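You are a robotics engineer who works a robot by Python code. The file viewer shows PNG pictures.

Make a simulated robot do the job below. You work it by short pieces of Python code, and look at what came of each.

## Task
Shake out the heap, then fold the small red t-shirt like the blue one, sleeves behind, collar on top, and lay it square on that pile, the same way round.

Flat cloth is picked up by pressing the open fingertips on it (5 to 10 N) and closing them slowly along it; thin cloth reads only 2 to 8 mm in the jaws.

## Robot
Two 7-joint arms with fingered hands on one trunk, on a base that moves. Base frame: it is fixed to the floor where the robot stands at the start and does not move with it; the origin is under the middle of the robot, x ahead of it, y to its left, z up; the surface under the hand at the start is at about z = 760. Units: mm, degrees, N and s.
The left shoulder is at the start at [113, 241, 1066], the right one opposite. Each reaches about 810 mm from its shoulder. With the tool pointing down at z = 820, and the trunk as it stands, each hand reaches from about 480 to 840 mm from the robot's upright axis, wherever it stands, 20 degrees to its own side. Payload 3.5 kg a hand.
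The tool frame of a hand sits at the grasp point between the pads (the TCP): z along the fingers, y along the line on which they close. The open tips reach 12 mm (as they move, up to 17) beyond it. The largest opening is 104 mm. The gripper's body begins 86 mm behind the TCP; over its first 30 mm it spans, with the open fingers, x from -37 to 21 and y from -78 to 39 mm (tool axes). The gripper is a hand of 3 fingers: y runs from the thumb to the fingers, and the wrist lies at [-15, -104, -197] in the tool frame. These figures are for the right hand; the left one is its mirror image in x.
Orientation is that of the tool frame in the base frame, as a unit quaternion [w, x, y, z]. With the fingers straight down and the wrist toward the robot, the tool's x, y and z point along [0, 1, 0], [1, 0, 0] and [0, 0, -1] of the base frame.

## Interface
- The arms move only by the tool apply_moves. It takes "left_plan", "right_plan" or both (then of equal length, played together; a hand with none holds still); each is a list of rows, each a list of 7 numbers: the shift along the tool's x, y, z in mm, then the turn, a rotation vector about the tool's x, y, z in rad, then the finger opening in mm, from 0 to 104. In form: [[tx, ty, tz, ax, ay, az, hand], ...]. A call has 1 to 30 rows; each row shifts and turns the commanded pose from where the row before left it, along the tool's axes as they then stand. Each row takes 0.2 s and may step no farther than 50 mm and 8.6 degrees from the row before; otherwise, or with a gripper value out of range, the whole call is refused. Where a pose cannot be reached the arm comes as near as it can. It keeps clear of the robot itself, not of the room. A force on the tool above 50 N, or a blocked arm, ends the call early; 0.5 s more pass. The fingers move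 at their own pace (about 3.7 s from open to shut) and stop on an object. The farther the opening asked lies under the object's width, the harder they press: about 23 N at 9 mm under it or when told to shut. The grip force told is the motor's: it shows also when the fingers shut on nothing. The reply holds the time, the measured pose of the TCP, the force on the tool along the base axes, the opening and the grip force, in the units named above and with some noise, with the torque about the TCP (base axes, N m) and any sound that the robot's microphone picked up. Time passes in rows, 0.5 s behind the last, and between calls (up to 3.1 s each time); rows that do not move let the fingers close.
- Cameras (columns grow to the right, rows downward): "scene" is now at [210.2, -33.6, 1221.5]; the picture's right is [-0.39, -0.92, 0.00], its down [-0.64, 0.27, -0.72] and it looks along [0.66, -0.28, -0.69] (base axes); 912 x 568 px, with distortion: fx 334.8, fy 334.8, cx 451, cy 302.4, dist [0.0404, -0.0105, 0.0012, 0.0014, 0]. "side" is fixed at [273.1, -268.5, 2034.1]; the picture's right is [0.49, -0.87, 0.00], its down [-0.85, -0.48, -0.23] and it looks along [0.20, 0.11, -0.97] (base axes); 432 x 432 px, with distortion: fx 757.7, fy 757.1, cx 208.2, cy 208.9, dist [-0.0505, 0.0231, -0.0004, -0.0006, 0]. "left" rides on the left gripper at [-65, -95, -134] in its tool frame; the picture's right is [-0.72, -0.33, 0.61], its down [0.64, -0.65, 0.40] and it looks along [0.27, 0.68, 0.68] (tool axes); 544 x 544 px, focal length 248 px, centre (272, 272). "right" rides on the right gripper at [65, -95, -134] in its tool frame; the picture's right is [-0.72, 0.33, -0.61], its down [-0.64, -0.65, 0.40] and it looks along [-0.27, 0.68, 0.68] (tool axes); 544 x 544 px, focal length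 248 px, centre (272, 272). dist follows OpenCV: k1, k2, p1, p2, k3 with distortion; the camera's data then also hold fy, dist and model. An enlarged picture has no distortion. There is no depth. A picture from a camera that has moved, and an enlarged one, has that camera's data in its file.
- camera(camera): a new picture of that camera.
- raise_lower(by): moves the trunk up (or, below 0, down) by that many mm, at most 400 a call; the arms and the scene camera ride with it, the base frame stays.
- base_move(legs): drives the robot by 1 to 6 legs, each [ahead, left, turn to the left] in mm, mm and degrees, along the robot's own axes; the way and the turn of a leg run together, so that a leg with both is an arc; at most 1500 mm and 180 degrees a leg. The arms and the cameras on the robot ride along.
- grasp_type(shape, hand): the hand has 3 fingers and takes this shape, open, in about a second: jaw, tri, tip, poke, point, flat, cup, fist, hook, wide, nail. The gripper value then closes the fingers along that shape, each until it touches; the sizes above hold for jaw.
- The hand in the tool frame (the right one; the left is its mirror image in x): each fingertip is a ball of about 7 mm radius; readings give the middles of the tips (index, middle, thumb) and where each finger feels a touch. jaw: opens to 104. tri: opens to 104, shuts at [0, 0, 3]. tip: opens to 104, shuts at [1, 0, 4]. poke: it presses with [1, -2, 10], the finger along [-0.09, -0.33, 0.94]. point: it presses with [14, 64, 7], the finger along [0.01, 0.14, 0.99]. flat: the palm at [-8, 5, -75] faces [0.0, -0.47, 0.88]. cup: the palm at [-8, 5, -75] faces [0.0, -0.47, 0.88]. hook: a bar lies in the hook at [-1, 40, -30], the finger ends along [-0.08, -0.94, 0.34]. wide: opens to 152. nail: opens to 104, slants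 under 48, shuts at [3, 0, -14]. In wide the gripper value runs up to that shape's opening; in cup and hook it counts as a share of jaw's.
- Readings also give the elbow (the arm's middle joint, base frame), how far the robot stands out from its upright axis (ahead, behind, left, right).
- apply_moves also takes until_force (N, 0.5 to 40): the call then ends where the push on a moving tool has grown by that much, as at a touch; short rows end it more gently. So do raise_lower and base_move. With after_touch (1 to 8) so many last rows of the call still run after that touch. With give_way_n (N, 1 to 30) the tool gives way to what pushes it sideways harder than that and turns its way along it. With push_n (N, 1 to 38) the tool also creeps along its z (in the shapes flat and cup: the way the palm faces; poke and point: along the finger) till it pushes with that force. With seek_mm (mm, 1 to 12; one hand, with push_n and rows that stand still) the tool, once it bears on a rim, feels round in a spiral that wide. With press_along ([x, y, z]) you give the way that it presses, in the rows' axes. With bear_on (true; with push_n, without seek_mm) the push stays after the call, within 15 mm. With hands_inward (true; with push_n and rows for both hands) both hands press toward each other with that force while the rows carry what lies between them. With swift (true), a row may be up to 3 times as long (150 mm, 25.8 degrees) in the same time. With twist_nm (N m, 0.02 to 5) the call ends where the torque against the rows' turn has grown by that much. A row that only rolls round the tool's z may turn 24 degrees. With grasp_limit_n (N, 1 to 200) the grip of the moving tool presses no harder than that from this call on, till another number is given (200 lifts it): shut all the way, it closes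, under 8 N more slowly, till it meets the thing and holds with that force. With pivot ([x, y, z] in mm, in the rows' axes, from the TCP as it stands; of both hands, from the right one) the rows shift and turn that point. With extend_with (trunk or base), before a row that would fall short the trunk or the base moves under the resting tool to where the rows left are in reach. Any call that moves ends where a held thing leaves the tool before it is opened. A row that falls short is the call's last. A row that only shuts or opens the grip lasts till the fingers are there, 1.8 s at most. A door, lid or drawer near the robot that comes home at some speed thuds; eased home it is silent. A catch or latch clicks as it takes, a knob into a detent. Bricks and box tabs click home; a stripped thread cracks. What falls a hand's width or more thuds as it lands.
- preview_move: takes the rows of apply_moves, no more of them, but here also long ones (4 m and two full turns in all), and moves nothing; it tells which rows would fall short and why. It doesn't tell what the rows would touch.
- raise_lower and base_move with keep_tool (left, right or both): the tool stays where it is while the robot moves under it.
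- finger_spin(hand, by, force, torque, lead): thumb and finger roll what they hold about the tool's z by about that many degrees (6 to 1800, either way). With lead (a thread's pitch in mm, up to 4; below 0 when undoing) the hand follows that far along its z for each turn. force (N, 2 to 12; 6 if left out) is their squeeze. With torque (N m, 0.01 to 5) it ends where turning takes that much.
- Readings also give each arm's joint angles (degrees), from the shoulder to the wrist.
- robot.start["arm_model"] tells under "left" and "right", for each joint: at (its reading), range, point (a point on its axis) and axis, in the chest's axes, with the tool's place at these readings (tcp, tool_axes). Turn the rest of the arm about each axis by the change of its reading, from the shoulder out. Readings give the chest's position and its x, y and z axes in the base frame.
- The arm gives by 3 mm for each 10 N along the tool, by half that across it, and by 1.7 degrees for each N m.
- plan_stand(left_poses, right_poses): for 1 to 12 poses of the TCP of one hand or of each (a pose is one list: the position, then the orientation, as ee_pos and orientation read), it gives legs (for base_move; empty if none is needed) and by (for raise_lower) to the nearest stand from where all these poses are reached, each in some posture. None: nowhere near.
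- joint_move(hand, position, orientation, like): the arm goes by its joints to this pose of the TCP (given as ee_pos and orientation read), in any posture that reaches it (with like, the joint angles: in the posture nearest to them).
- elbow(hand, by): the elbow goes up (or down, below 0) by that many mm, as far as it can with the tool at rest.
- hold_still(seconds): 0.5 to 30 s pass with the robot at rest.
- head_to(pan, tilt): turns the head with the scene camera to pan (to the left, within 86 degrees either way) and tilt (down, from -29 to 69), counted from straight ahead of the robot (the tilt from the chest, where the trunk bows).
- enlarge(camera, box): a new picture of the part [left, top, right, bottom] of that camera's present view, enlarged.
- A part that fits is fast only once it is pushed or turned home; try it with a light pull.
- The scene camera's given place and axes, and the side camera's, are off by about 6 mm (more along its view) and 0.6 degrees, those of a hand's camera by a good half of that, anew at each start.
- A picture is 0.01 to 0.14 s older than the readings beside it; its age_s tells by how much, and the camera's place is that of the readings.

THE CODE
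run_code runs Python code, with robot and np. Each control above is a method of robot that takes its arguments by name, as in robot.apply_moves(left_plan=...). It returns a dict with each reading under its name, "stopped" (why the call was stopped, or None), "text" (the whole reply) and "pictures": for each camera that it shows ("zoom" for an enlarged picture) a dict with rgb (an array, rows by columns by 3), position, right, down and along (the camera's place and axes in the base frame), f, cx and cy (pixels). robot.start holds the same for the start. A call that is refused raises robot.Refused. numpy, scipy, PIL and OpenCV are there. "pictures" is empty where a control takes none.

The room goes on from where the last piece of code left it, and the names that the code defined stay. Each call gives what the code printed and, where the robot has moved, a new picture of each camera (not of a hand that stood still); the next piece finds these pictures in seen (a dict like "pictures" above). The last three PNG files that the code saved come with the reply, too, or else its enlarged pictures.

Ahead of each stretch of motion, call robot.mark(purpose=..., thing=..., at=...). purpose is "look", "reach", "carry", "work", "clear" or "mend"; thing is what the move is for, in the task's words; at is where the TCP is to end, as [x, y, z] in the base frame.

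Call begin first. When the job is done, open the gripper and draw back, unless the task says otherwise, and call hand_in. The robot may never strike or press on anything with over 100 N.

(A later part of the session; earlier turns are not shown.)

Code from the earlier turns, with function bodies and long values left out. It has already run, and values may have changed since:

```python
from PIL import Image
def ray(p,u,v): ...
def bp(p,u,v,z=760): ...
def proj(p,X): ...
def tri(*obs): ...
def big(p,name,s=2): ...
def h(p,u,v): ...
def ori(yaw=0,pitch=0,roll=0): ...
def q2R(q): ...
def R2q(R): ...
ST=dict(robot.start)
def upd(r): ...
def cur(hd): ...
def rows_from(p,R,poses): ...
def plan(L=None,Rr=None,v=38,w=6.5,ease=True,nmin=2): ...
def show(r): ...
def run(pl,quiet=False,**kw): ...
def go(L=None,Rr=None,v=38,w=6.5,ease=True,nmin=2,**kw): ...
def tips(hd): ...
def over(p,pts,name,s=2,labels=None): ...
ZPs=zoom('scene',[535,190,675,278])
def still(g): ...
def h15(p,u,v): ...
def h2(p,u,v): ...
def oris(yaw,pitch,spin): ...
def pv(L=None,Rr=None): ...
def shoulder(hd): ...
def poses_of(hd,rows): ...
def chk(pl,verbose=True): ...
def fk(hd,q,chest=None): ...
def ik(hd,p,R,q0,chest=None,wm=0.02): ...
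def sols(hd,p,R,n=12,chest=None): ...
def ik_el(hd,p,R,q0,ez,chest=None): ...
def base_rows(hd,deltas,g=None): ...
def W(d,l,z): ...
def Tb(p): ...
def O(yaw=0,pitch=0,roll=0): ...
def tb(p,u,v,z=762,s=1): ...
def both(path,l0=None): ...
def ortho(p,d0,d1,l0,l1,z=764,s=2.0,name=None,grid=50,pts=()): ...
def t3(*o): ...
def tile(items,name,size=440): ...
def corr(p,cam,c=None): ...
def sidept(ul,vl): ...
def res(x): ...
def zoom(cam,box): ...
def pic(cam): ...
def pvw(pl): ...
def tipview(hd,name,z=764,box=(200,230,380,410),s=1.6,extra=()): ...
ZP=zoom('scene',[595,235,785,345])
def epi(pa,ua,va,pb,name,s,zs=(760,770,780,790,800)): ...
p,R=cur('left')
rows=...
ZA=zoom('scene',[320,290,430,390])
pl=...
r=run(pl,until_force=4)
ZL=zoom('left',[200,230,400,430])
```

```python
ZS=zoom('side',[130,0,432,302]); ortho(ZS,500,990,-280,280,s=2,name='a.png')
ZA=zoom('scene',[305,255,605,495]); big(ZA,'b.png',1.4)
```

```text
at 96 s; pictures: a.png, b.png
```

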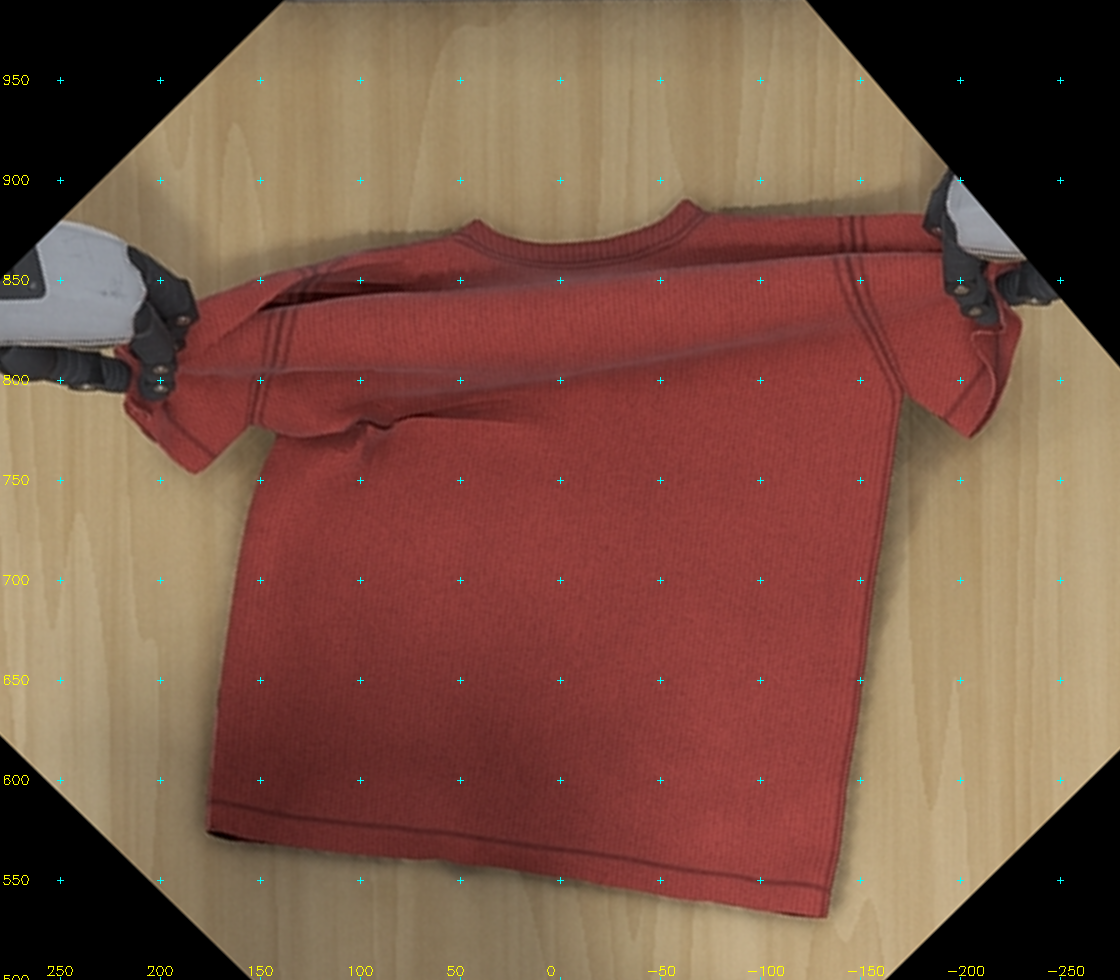

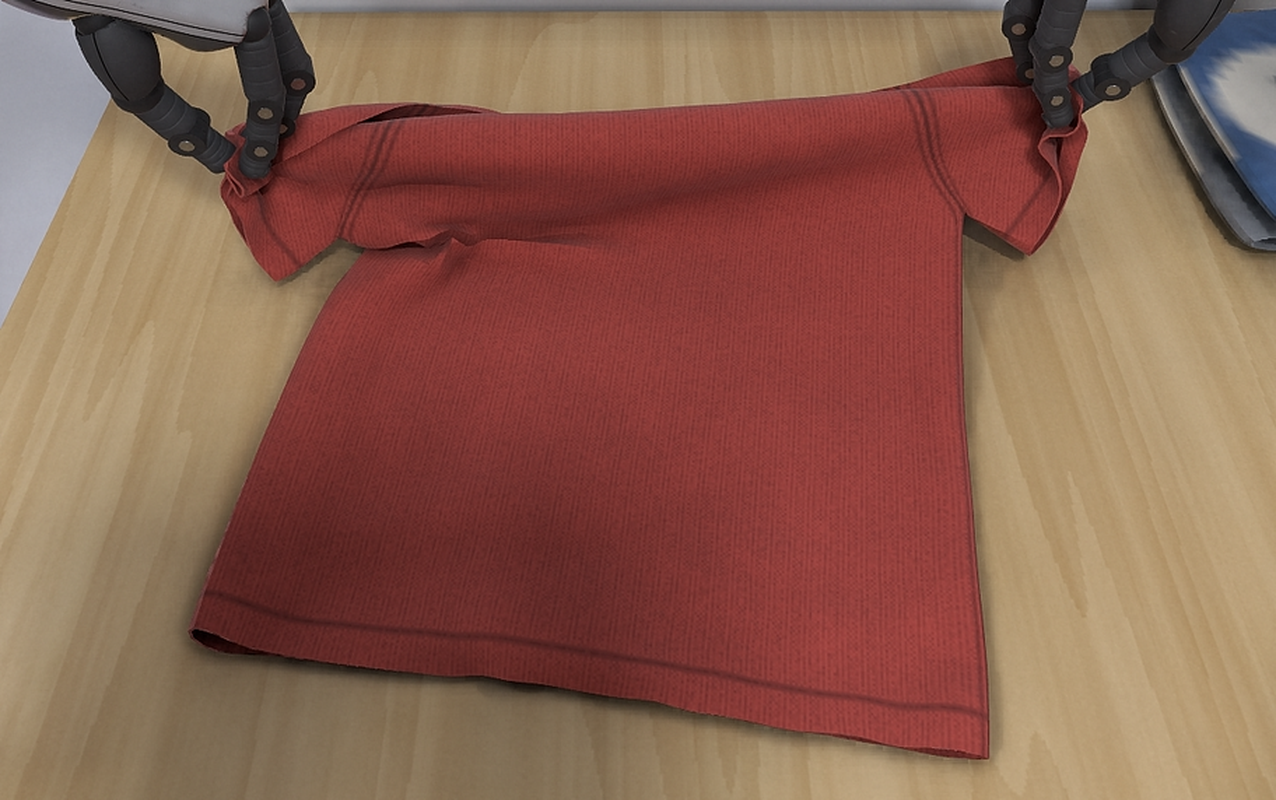

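```python
pl=plan([(W(830,188,838),O(-70,7),0),(W(872,184,815),O(-64,11),0),(W(884,182,786),O(-62,12),0)],[(W(822,-225,835),O(73,7),0),(W(834,-229,812),O(70,9),0),(W(840,-231,786),O(68,10),0)],v=14,w=3); assert pvw(pl)
r=run(pl)
ZS=zoom('side',[130,0,432,302]); ortho(ZS,500,990,-280,280,s=2,name='a.png')
ZA=zoom('scene',[305,255,605,495]); big(ZA,'b.png',1.4)
```

```text
12 rows ['every row is in reach']
t 98.4 stopped=None
 left p=[900.7, -52.8, 786.5] F=[-0.8, -1.2, -0.4] w=0.0 gf=3.1 J=[99, 26, -107, 41, -30, 48, 106] el=[634.0, 195.0, 1031.0]
 right p=[752.1, -440.9, 785.7] F=[0.3, 0.4, -0.1] w=1.6 gf=22.9 J=[101, 36, -109, 49, -29, 53, 100] el=[417.0, -516.0, 1042.0]
   ["left joints allow a turn about the tool's z of: [10.0, -40.0]", "right joints allow a turn about the tool's z of: [40.0, -10.0]"]
at 98 s; pictures: scene, right, left, side, a.png, b.png
```

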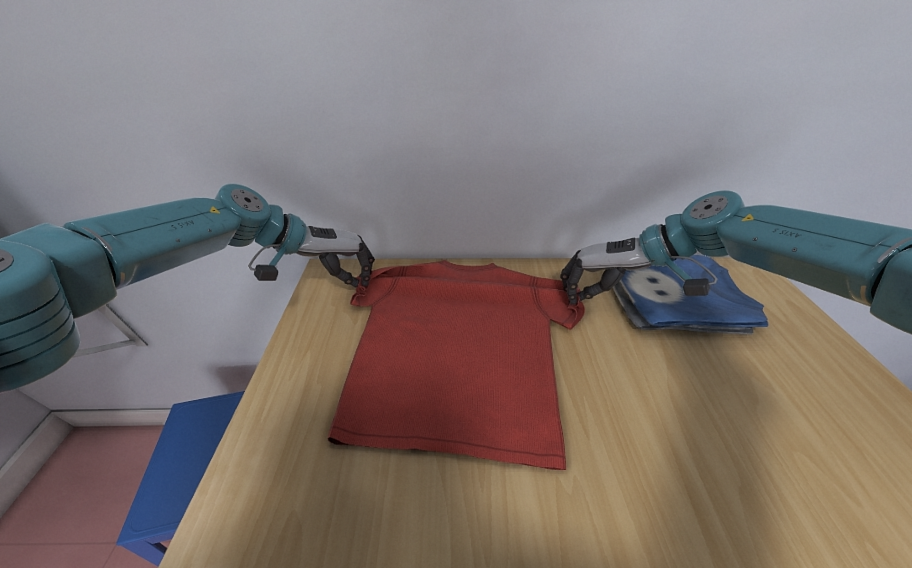

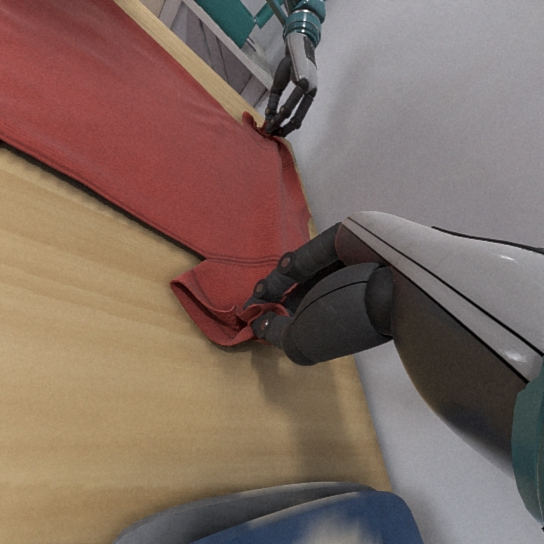

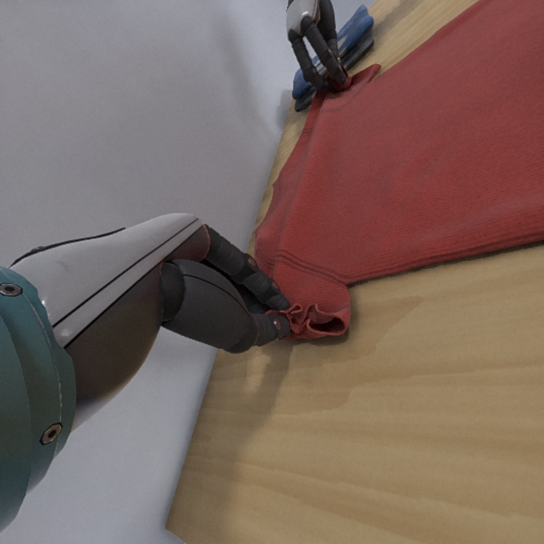

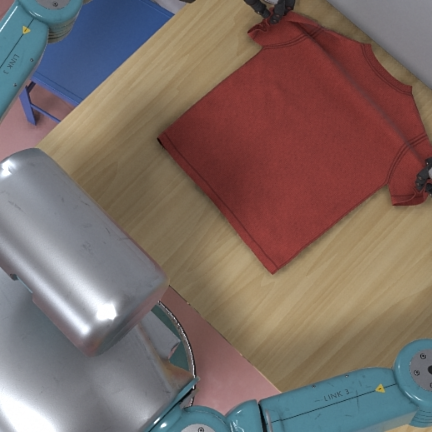

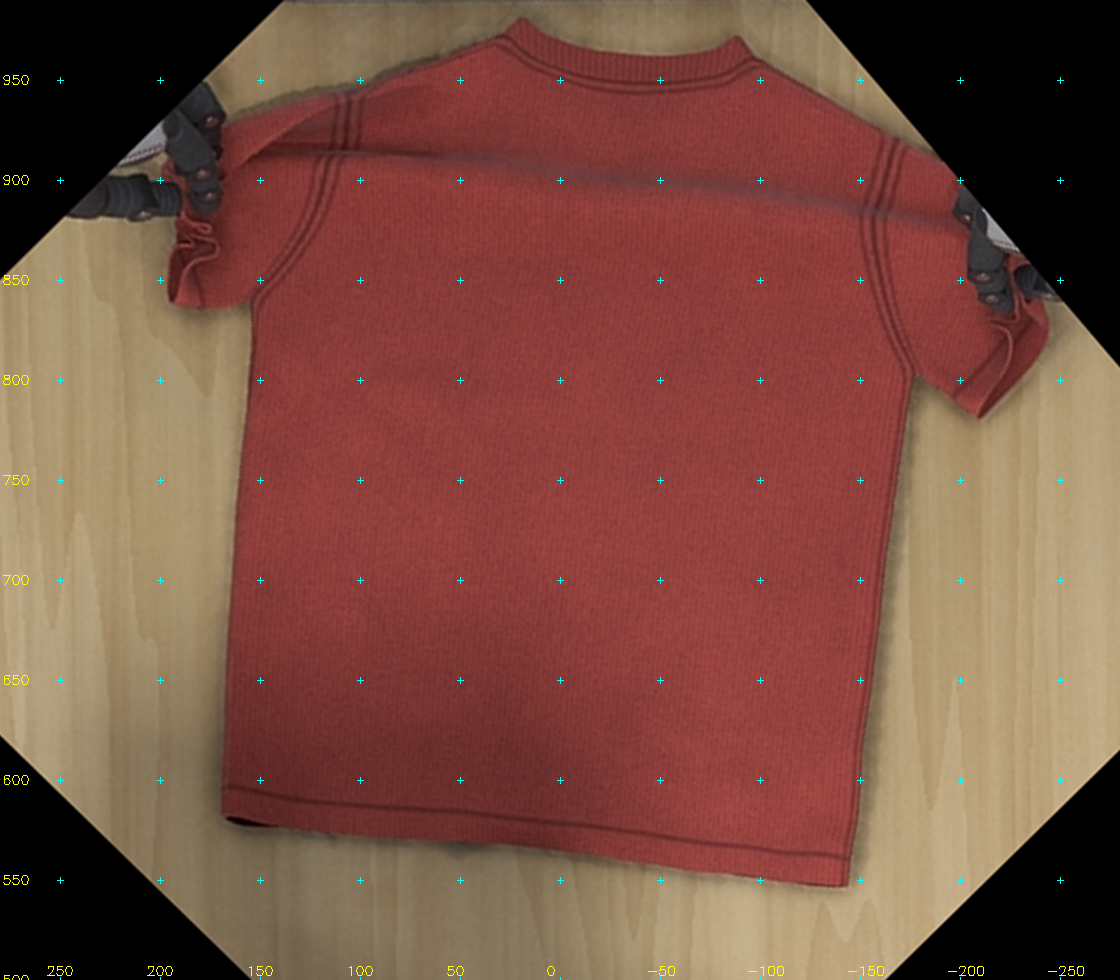

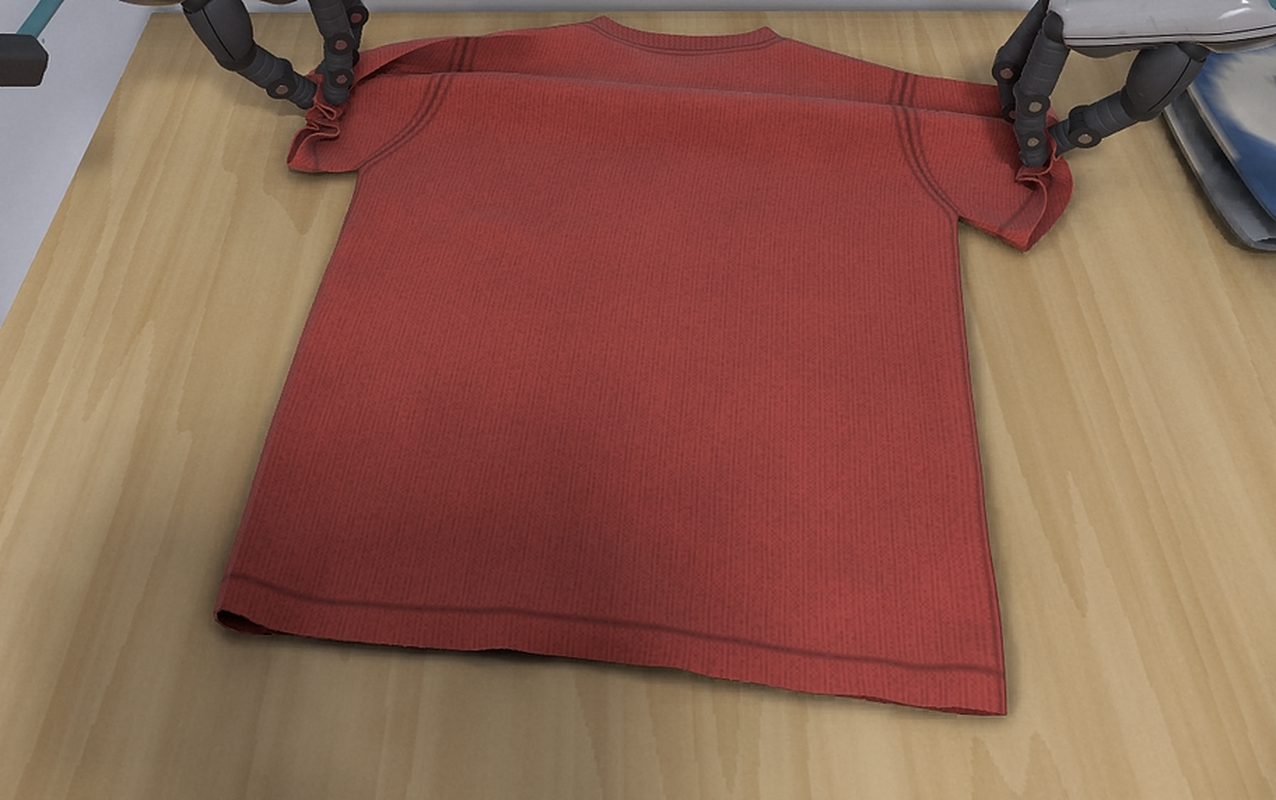

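```python
ZPs_c=corr(ZPs,'scene')
for n,a,b in [('near fold corner',(440,596),(430,680)),('near collar corner low',(1168,562),(1243,698)),('near collar corner up',(1158,515),(1243,652)),('collar near',(1146,433),(1218,544)),('collar far',(929,243),(965,281)),('far fold',(160,235),(140,210)),('grey near hem',(1091,633),(1140,753)),('grey fold',(360,642),(328,710)),('eye1',(430,335),(428,357)),('eye2',(487,407),(485,448))]:
    print(n,t3((ZPs_c,*a,1.4),(ZP,*b,1.5)))
ortho(ZP,720,990,-590,-300,z=786,s=3,name='a.png')
S_=pic('scene'); print('far edge',tb(S_,400,258.5,760),tb(S_,700,258,760))
```

```text
near fold corner (array([ 769. , -337.6,  791.3]), [0.3, 0.3])
near collar corner low (array([ 772.3, -529.8,  781.4]), [0.1, 0.1])
near collar corner up (array([ 774.7, -522.9,  794.3]), [0.1, 0.1])
collar near (array([ 812.2, -543.7,  791.5]), [0.4, 0.4])
collar far (array([ 915. , -544.4,  787.8]), [0.1, 0.1])
far fold (array([ 940.5, -330.4,  791.7]), [0.0, 0.0])
grey near hem (array([ 774.1, -520.6,  759.6]), [0.1, 0.1])
grey fold (array([ 774.7, -323.9,  774.7]), [0.9, 0.9])
eye1 (array([ 874.5, -379.5,  795.9]), [0.1, 0.1])
eye2 (array([ 844.7, -382.7,  792.2]), [0.1, 0.1])
far edge [990.5 117.1 760. ] [ 990.7 -544.   760. ]
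at 98 s; pictures: a.png
```

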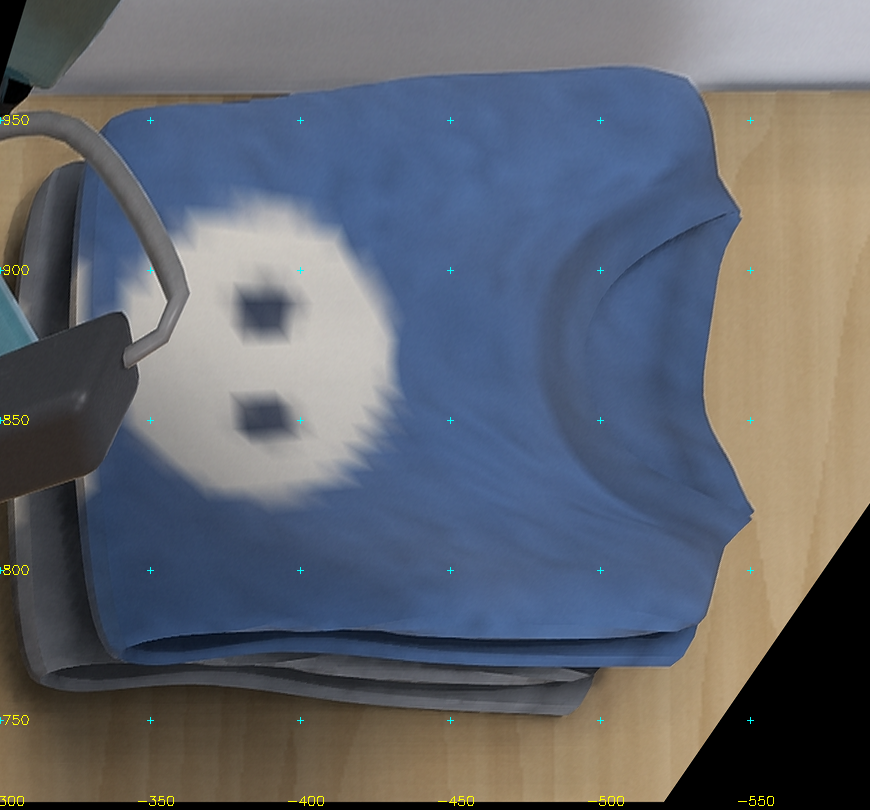

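```python
C0=np.array([563.5,12.5]); TS=-6.6
def SW(u,n,z):
    c,s=np.cos(np.radians(TS)),np.sin(np.radians(TS)); return W(C0[0]+u*c-n*s,C0[1]+u*s+n*c,z)
def Sb(p):
    q=Tb(p); c,s=np.cos(np.radians(TS)),np.sin(np.radians(TS)); a=q[...,0]-C0[0];b=q[...,1]-C0[1]; return np.stack([a*c+b*s,-a*s+b*c,q[...,2]],-1)
def SO(yaw,pitch=0,roll=0): return O(yaw+TS,pitch,roll)
print(Sb(cur('left')[0]),Sb(cur('right')[0]))
p,R=cur('right')
Rw=[(W(836,-236,815),O(68,10),30),(W(760,-130,890),O(74,6),28),(SW(30,130,860),SO(86,0),27),(SW(18,157,800),SO(88,-2),27)]
pvw(plan(Rr=Rw))
robot.mark(purpose='clear',thing='red t-shirt: let go of the right cuff',at=W(836,-236,815).tolist())
r=run({'right':[still(14),still(26),still(30)]},quiet=True)
robot.mark(purpose='reach',thing='red t-shirt, left hem corner',at=SW(18,157,775).tolist())
r=go(Rr=Rw,v=36)
ZR=tipview('right','a.png',768); print(Sb(tips('right')))
ZS=zoom('side',[130,0,432,302]); ortho(ZS,500,990,-280,280,s=2,name='b.png')
```

```text
[298.6 205.3 786.5] [ 303.3 -210.3  785.7]
17 rows ['every row is in reach']
t 104.3 stopped=None
 left p=[901.1, -52.4, 786.5] F=[0.0, -0.8, 0.1] w=0.0 gf=2.9 J=[99, 26, -107, 41, -30, 48, 106] el=[634.0, 196.0, 1031.0]
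 right p=[622.8, 6.8, 800.8] F=[0.0, 0.2, -0.2] w=27.9 gf=0.0 J=[134, -16, -133, 91, -44, 10, 171] el=[485.0, -267.0, 1186.0]
   ["right joints allow a turn about the tool's z of: [10.0, -70.0]"]
[[ 13.  178.6 795.4]
 [ 30.1 179.1 796.1]
 [ 17.7 136.  798.3]]
at 104 s; pictures: scene, right, side, a.png, b.png
```

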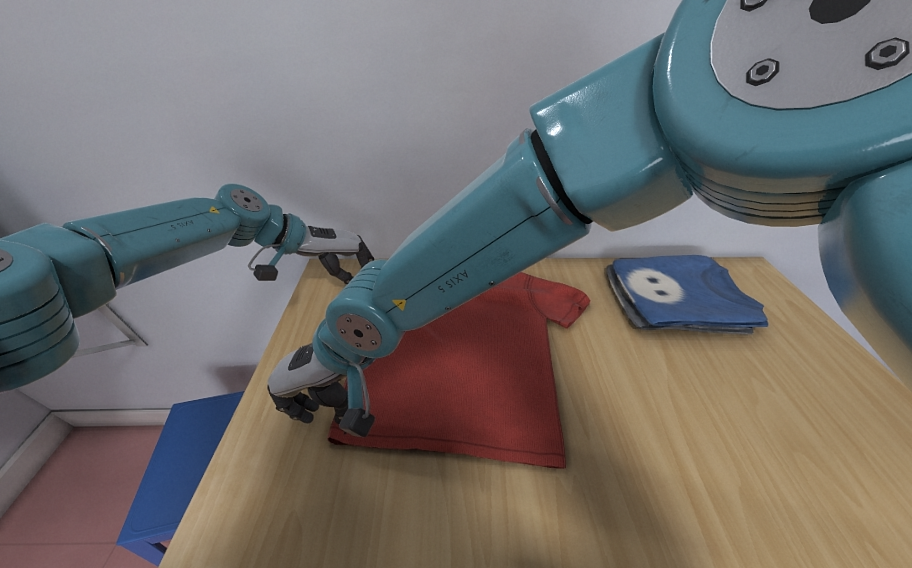

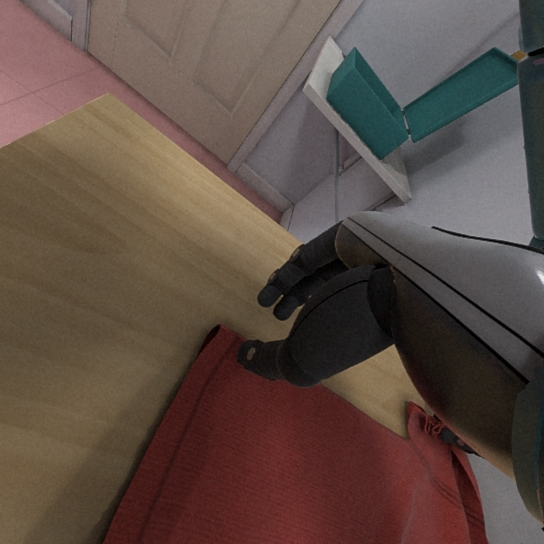

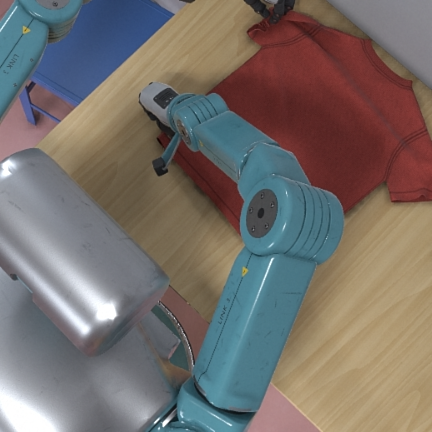

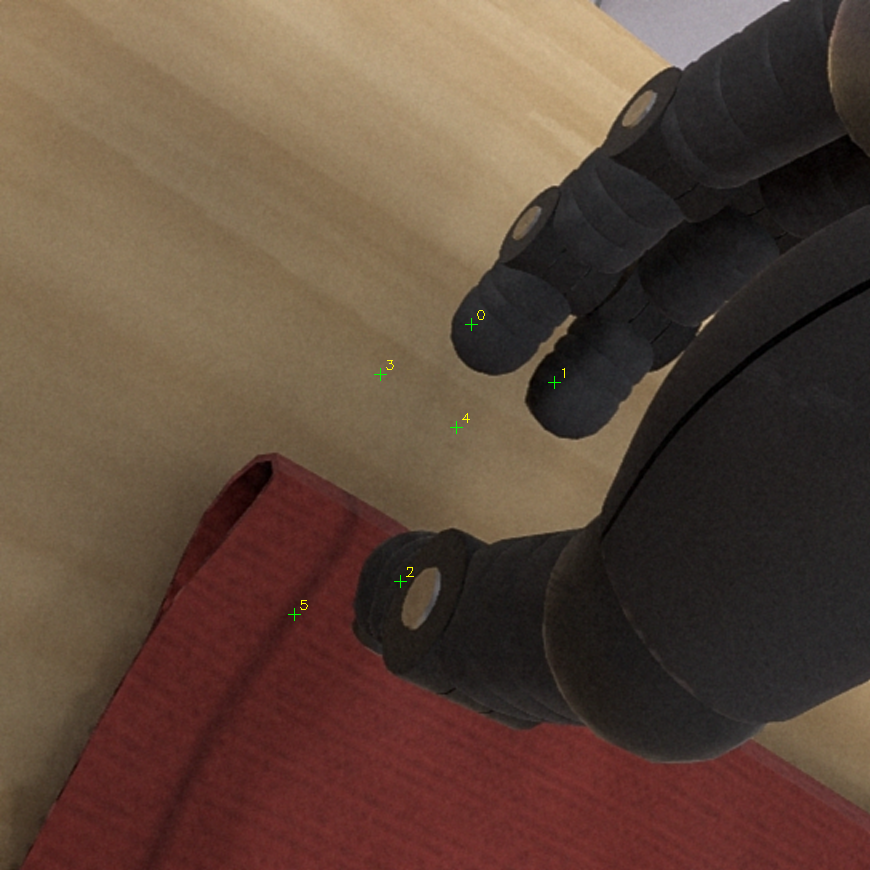

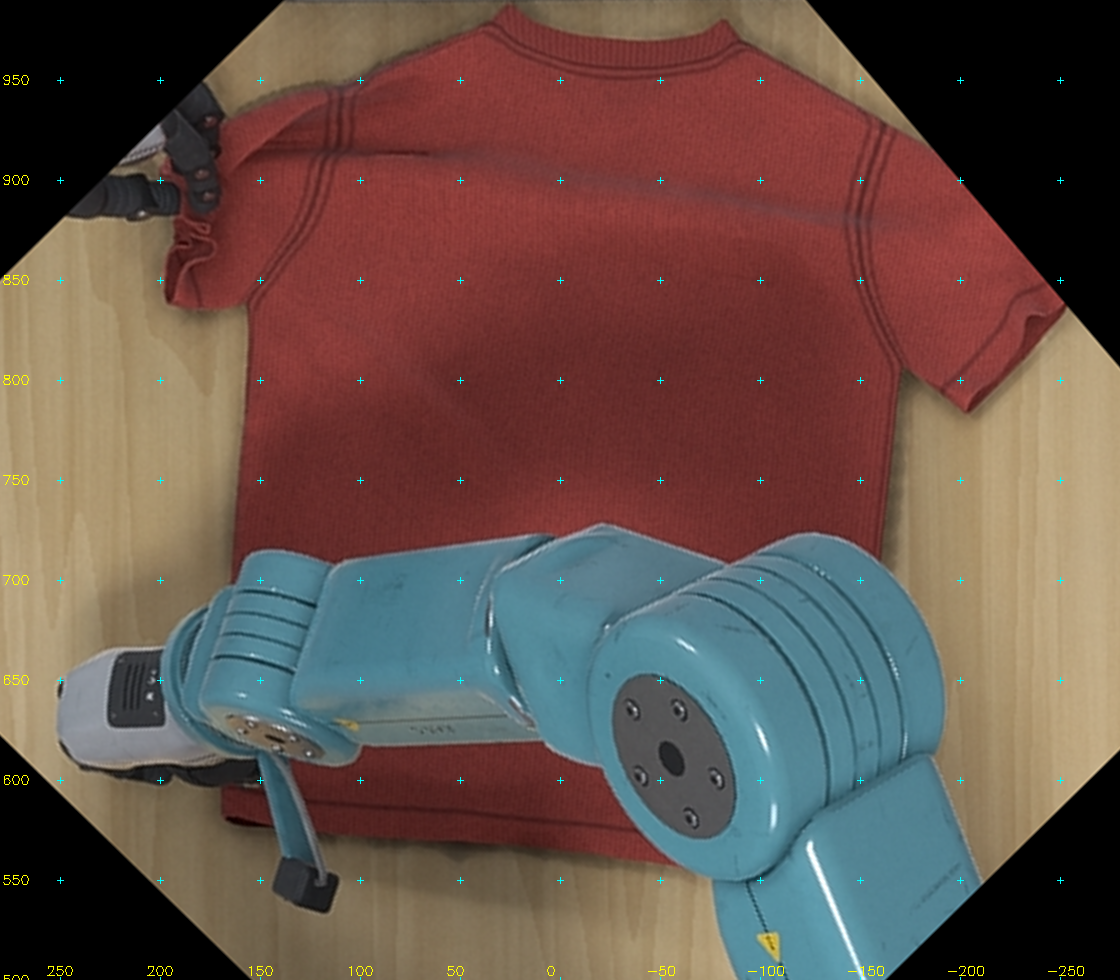

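```python
print(Sb(bp(ZR,272/1.6,455/1.6,770)),Sb(bp(ZR,400/1.6,525/1.6,768)))
pl=plan(Rr=[(SW(20,160,782),SO(86,-2),27)],v=10); assert pvw(pl); run(pl,quiet=True)
r=go(Rr=[(SW(20,160,766),SO(86,-2),27)],v=3,ease=False,until_force=3)
print(Sb(tips('right')))
ZR=tipview('right','a.png',768)
```

```text
[  2.2 154.2 770. ] [ 27.7 157.7 768. ]
4 rows ['every row is in reach']
t 107.1 stopped=stopped in row 6 (right hand): the force on the tool changed by as much as was asked; the commanded pose now lies on the row's line, as far along as the tool got
 left p=[901.0, -52.5, 786.3] F=[0.1, -0.7, -0.2] w=0.0 gf=2.6 J=[99, 26, -107, 41, -30, 48, 106] el=[634.0, 196.0, 1031.0]
 right p=[625.5, 8.0, 772.3] F=[-0.1, 0.1, 1.2] w=27.9 gf=0.0 J=[132, -20, -138, 90, -42, 6, 172] el=[488.0, -251.0, 1172.0]
   ["right joints allow a turn about the tool's z of: [0.0, -70.0]", "stopped in row 6 (right hand): the force on the tool changed by as much as was asked; the commanded pose now lies on the row's line, as far along as the tool got"]
[[ 15.8 180.8 766.9]
 [ 32.9 180.8 767.6]
 [ 19.  138.2 769.9]]
at 107 s; pictures: scene, right, side, a.png
```

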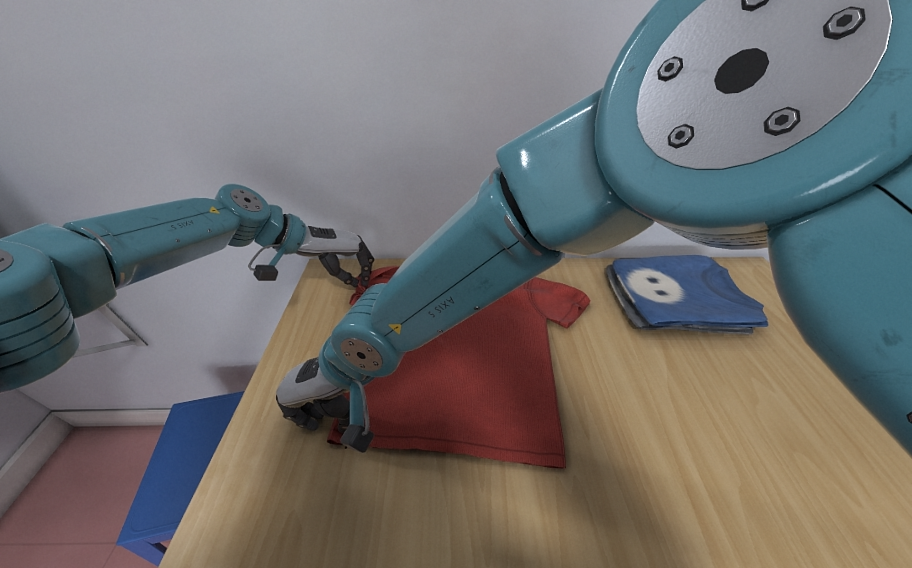

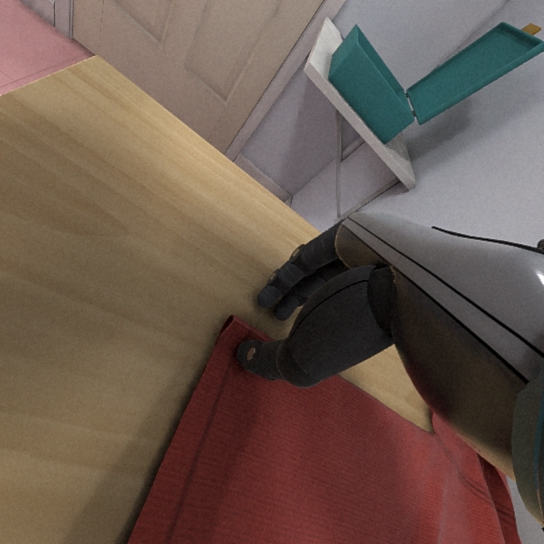

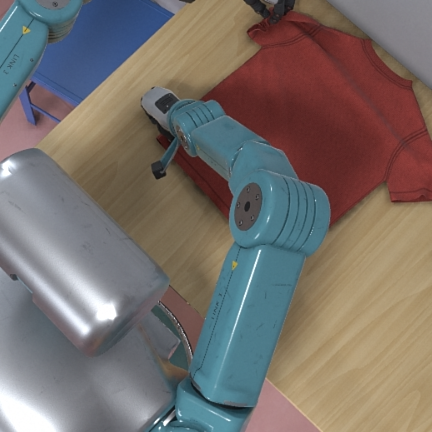

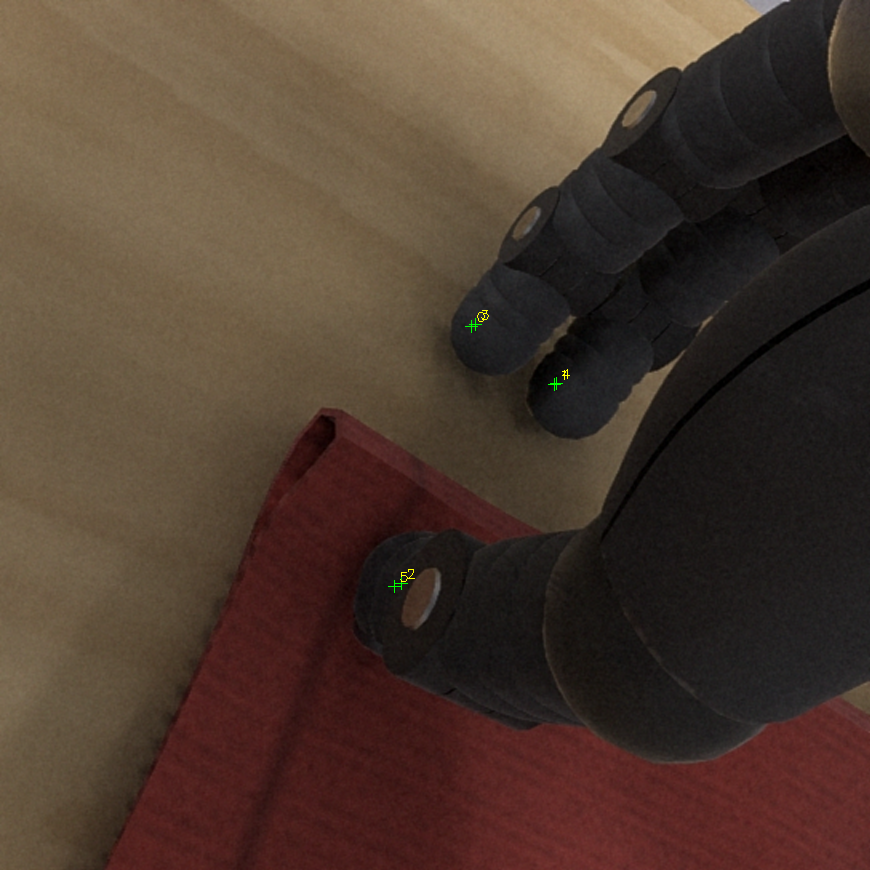

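```python
def pinch_rows(hd,g0,shift,n=7,lift=0):
    # shift: mm along the tool's y, spread over the closing
    rows=[]
    for i in range(1,n+1): rows.append([0,shift/n,0,0,0,0,float(max(0,g0*(1-i/n)))])
    return rows+[still(0)]*3
rows=pinch_rows('right',27,-11,6)
assert pvw({'right':rows})
r=run({'right':rows},push_n=3)
print(Sb(tips('right')))
ZR=tipview('right','a.png',768)
```

```text
9 rows ['every row is in reach']
t 109.4 stopped=None
 left p=[900.9, -52.5, 786.3] F=[0.1, -0.7, -0.2] w=0.0 gf=2.8 J=[99, 26, -107, 41, -30, 48, 106] el=[634.0, 196.0, 1031.0]
 right p=[620.7, -2.4, 772.5] F=[-0.4, 0.6, 3.4] w=0.0 gf=23.3 J=[133, -19, -138, 92, -42, 4, 172] el=[487.0, -256.0, 1178.0]
   ["right joints allow a turn about the tool's z of: [0.0, -70.0]"]
[[ 12.8 150.4 767.9]
 [ 30.9 149.2 767.9]
 [ 19.8 142.8 769.6]]
at 110 s; pictures: scene, right, side, a.png
```

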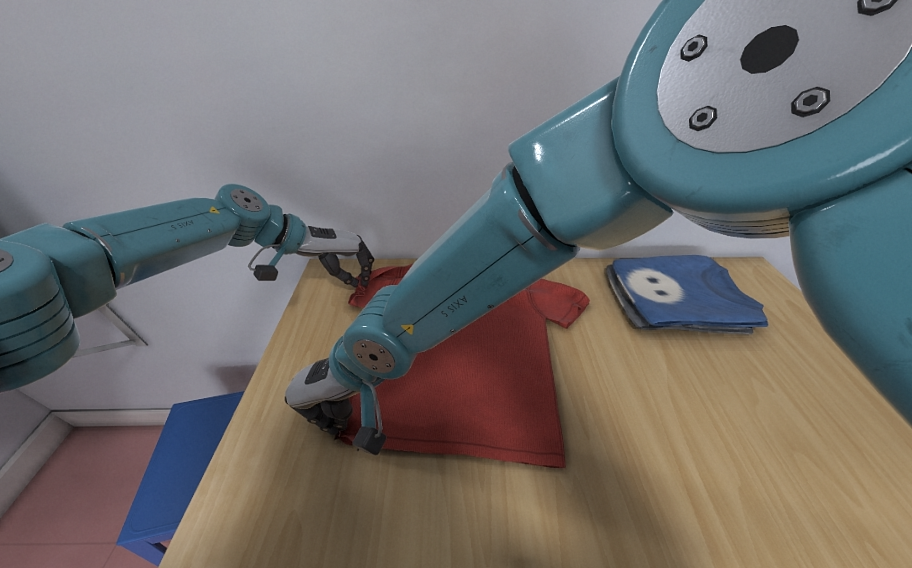

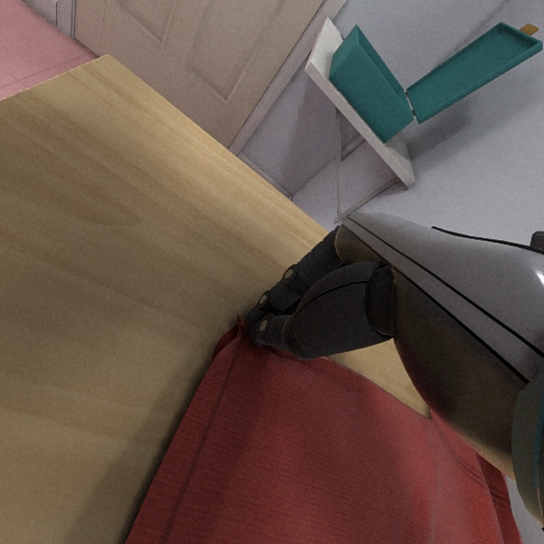

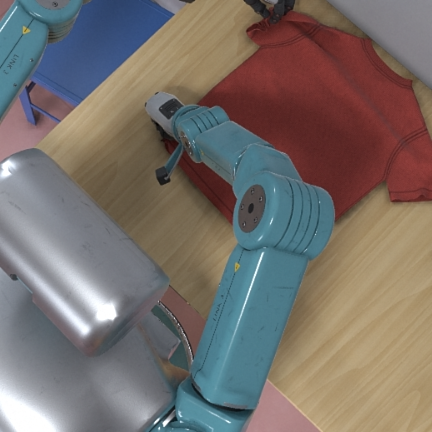

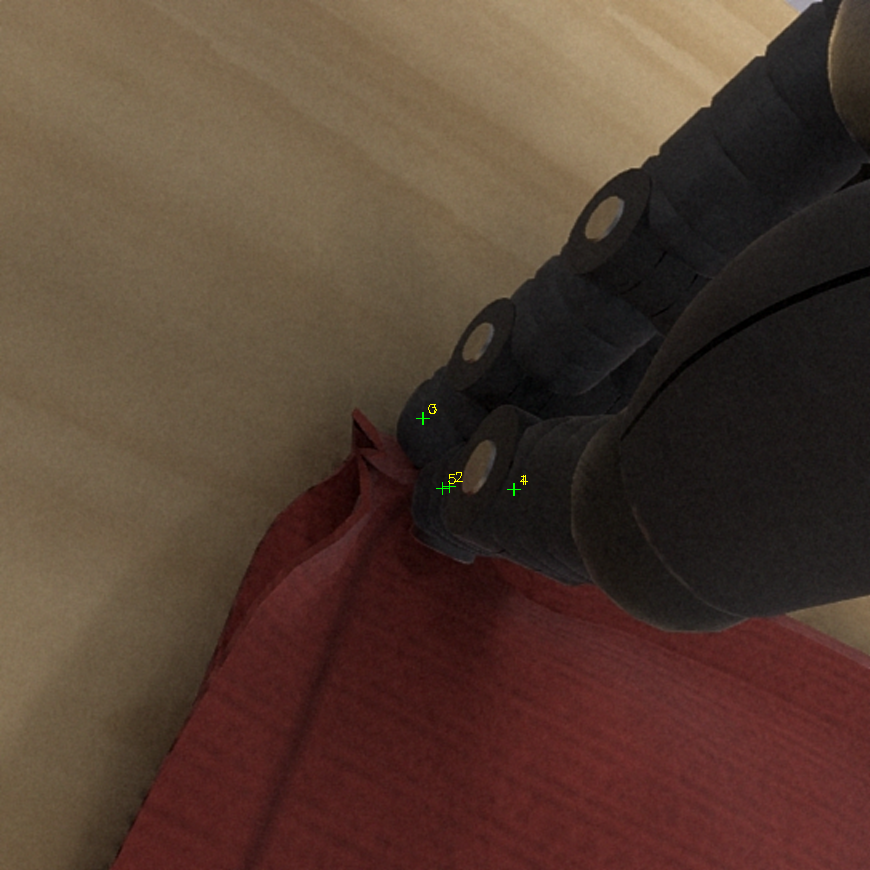

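```python
robot.mark(purpose='work',thing='red t-shirt: fold the left side and sleeve onto its back',at=SW(160,10,785).tolist())
pl=plan([(SW(298,197,815),O(-63,10),0)],[(SW(20,143,792),SO(85,0),0)],v=10); assert pvw(pl)
r=run(pl)
ZR=tipview('right','a.png',768)
```

```text
5 rows ['every row is in reach']
t 111.0 stopped=None
 left p=[896.9, -59.5, 814.9] F=[-0.2, -0.4, -1.7] w=0.0 gf=2.4 J=[104, 26, -109, 43, -32, 49, 111] el=[636.0, 195.0, 1052.0]
 right p=[618.8, -8.1, 790.9] F=[0.5, 0.3, -0.4] w=0.0 gf=22.8 J=[136, -16, -138, 96, -41, 2, 172] el=[481.0, -265.0, 1195.0]
   ["left joints allow a turn about the tool's z of: [10.0, -40.0]", "right joints allow a turn about the tool's z of: [10.0, -80.0]"]
at 111 s; pictures: scene, right, left, side, a.png
```

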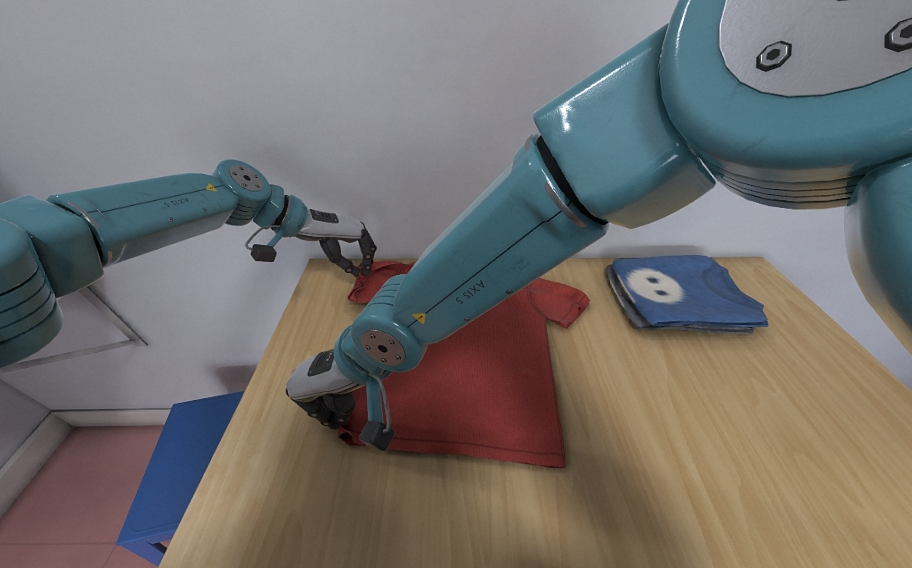

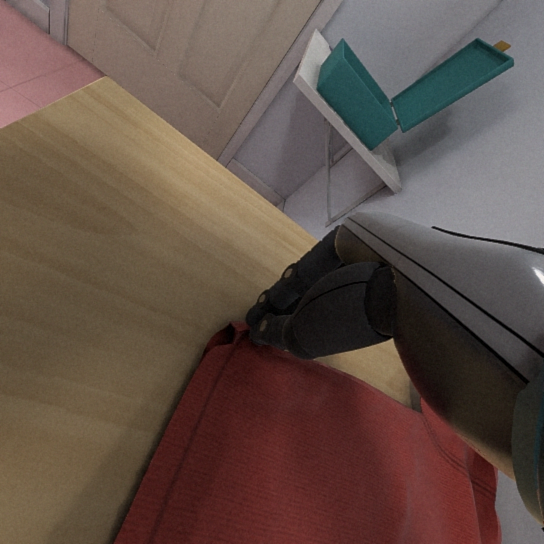

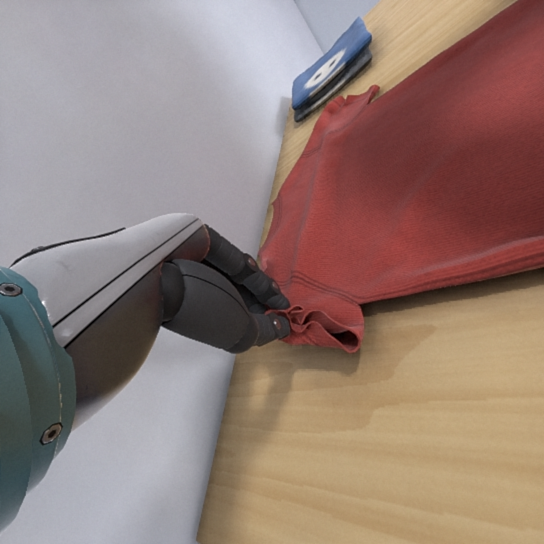

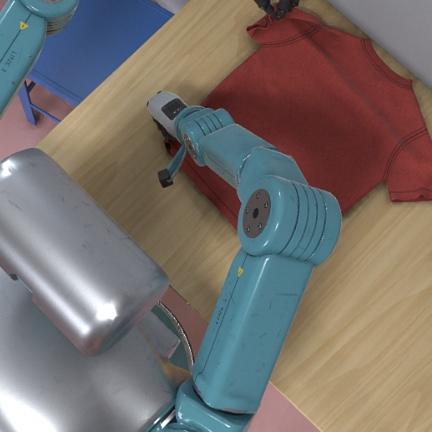

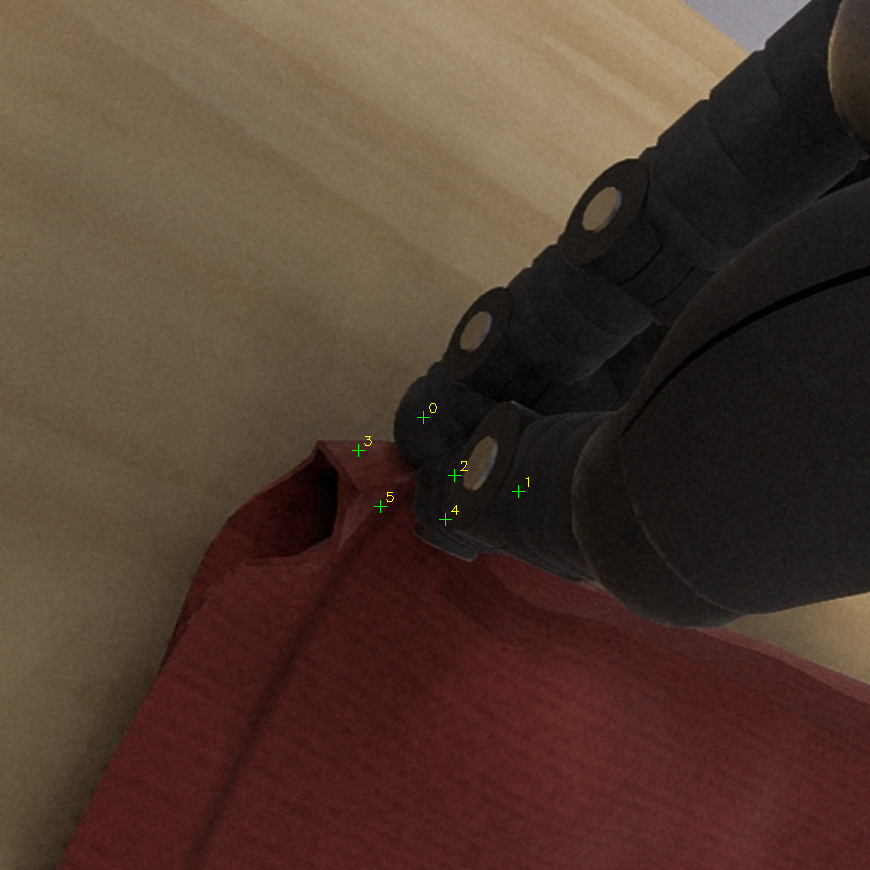

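```python
ZA=zoom('scene',[300,395,390,455]); big(ZA,'a.png',1.2)
ZR=zoom('right',[195,290,295,390]); Image.fromarray(np.clip(ZR['rgb'].astype(float)*1.8,0,255).astype('u1')).resize((900,900)).save('b.png')
print(ST['text'])
```

```text
time: 111.0
left_ee_pos: [896.9, -59.5, 814.9]
left_orientation: [0.087, 0.991, 0.105, 0.009]
left_force: [-0.2, -0.4, -1.7]
left_torque: [-0.09, -0.03, 0.0]
left_grip_width: 0.0
left_grip_force: 2.4
left_shape: jaw
left_fingertips: [[-6.1, 7.4, 3.8], [11.6, 8.3, 3.7], [2.2, -6.8, 3.1]]
left_joint angles: [103.8, 25.9, -109.0, 43.4, -31.6, 49.3, 111.3]
left_elbow: [636.0, 195.0, 1052.0]
right_ee_pos: [618.8, -8.1, 790.9]
right_orientation: [0.001, 0.227, 0.974, -0.004]
right_force: [0.5, 0.3, -0.4]
right_torque: [-0.01, 0.04, 0.03]
right_grip_width: 0.0
right_grip_force: 22.8
right_shape: jaw
right_fingertips: [[6.9, 1.0, 4.6], [-11.7, 0.5, 3.7], [-0.7, -4.5, 3.0]]
right_joint angles: [135.9, -16.5, -137.7, 96.1, -41.0, 2.1, 171.6]
right_elbow: [481.0, -265.0, 1195.0]
left joints allow a turn about the tool's z of: [10.0, -40.0]
right joints allow a turn about the tool's z of: [10.0, -80.0]
trunk travel left (down, up): [-166.0, 588.0]
robot x, y, heading: [161.7, -39.9, -15.5]
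stands out: [750.0, 240.0, 420.0, 310.0]
chest position: [252.9, -61.3, 1072.3]
chest axes: [[0.9318, -0.2546, -0.2589], [0.2636, 0.9646, 0.0], [0.2497, -0.0682, 0.9659]]
head pan, tilt: [-0.1, 45.0]
at 111 s; pictures: a.png, b.png
```

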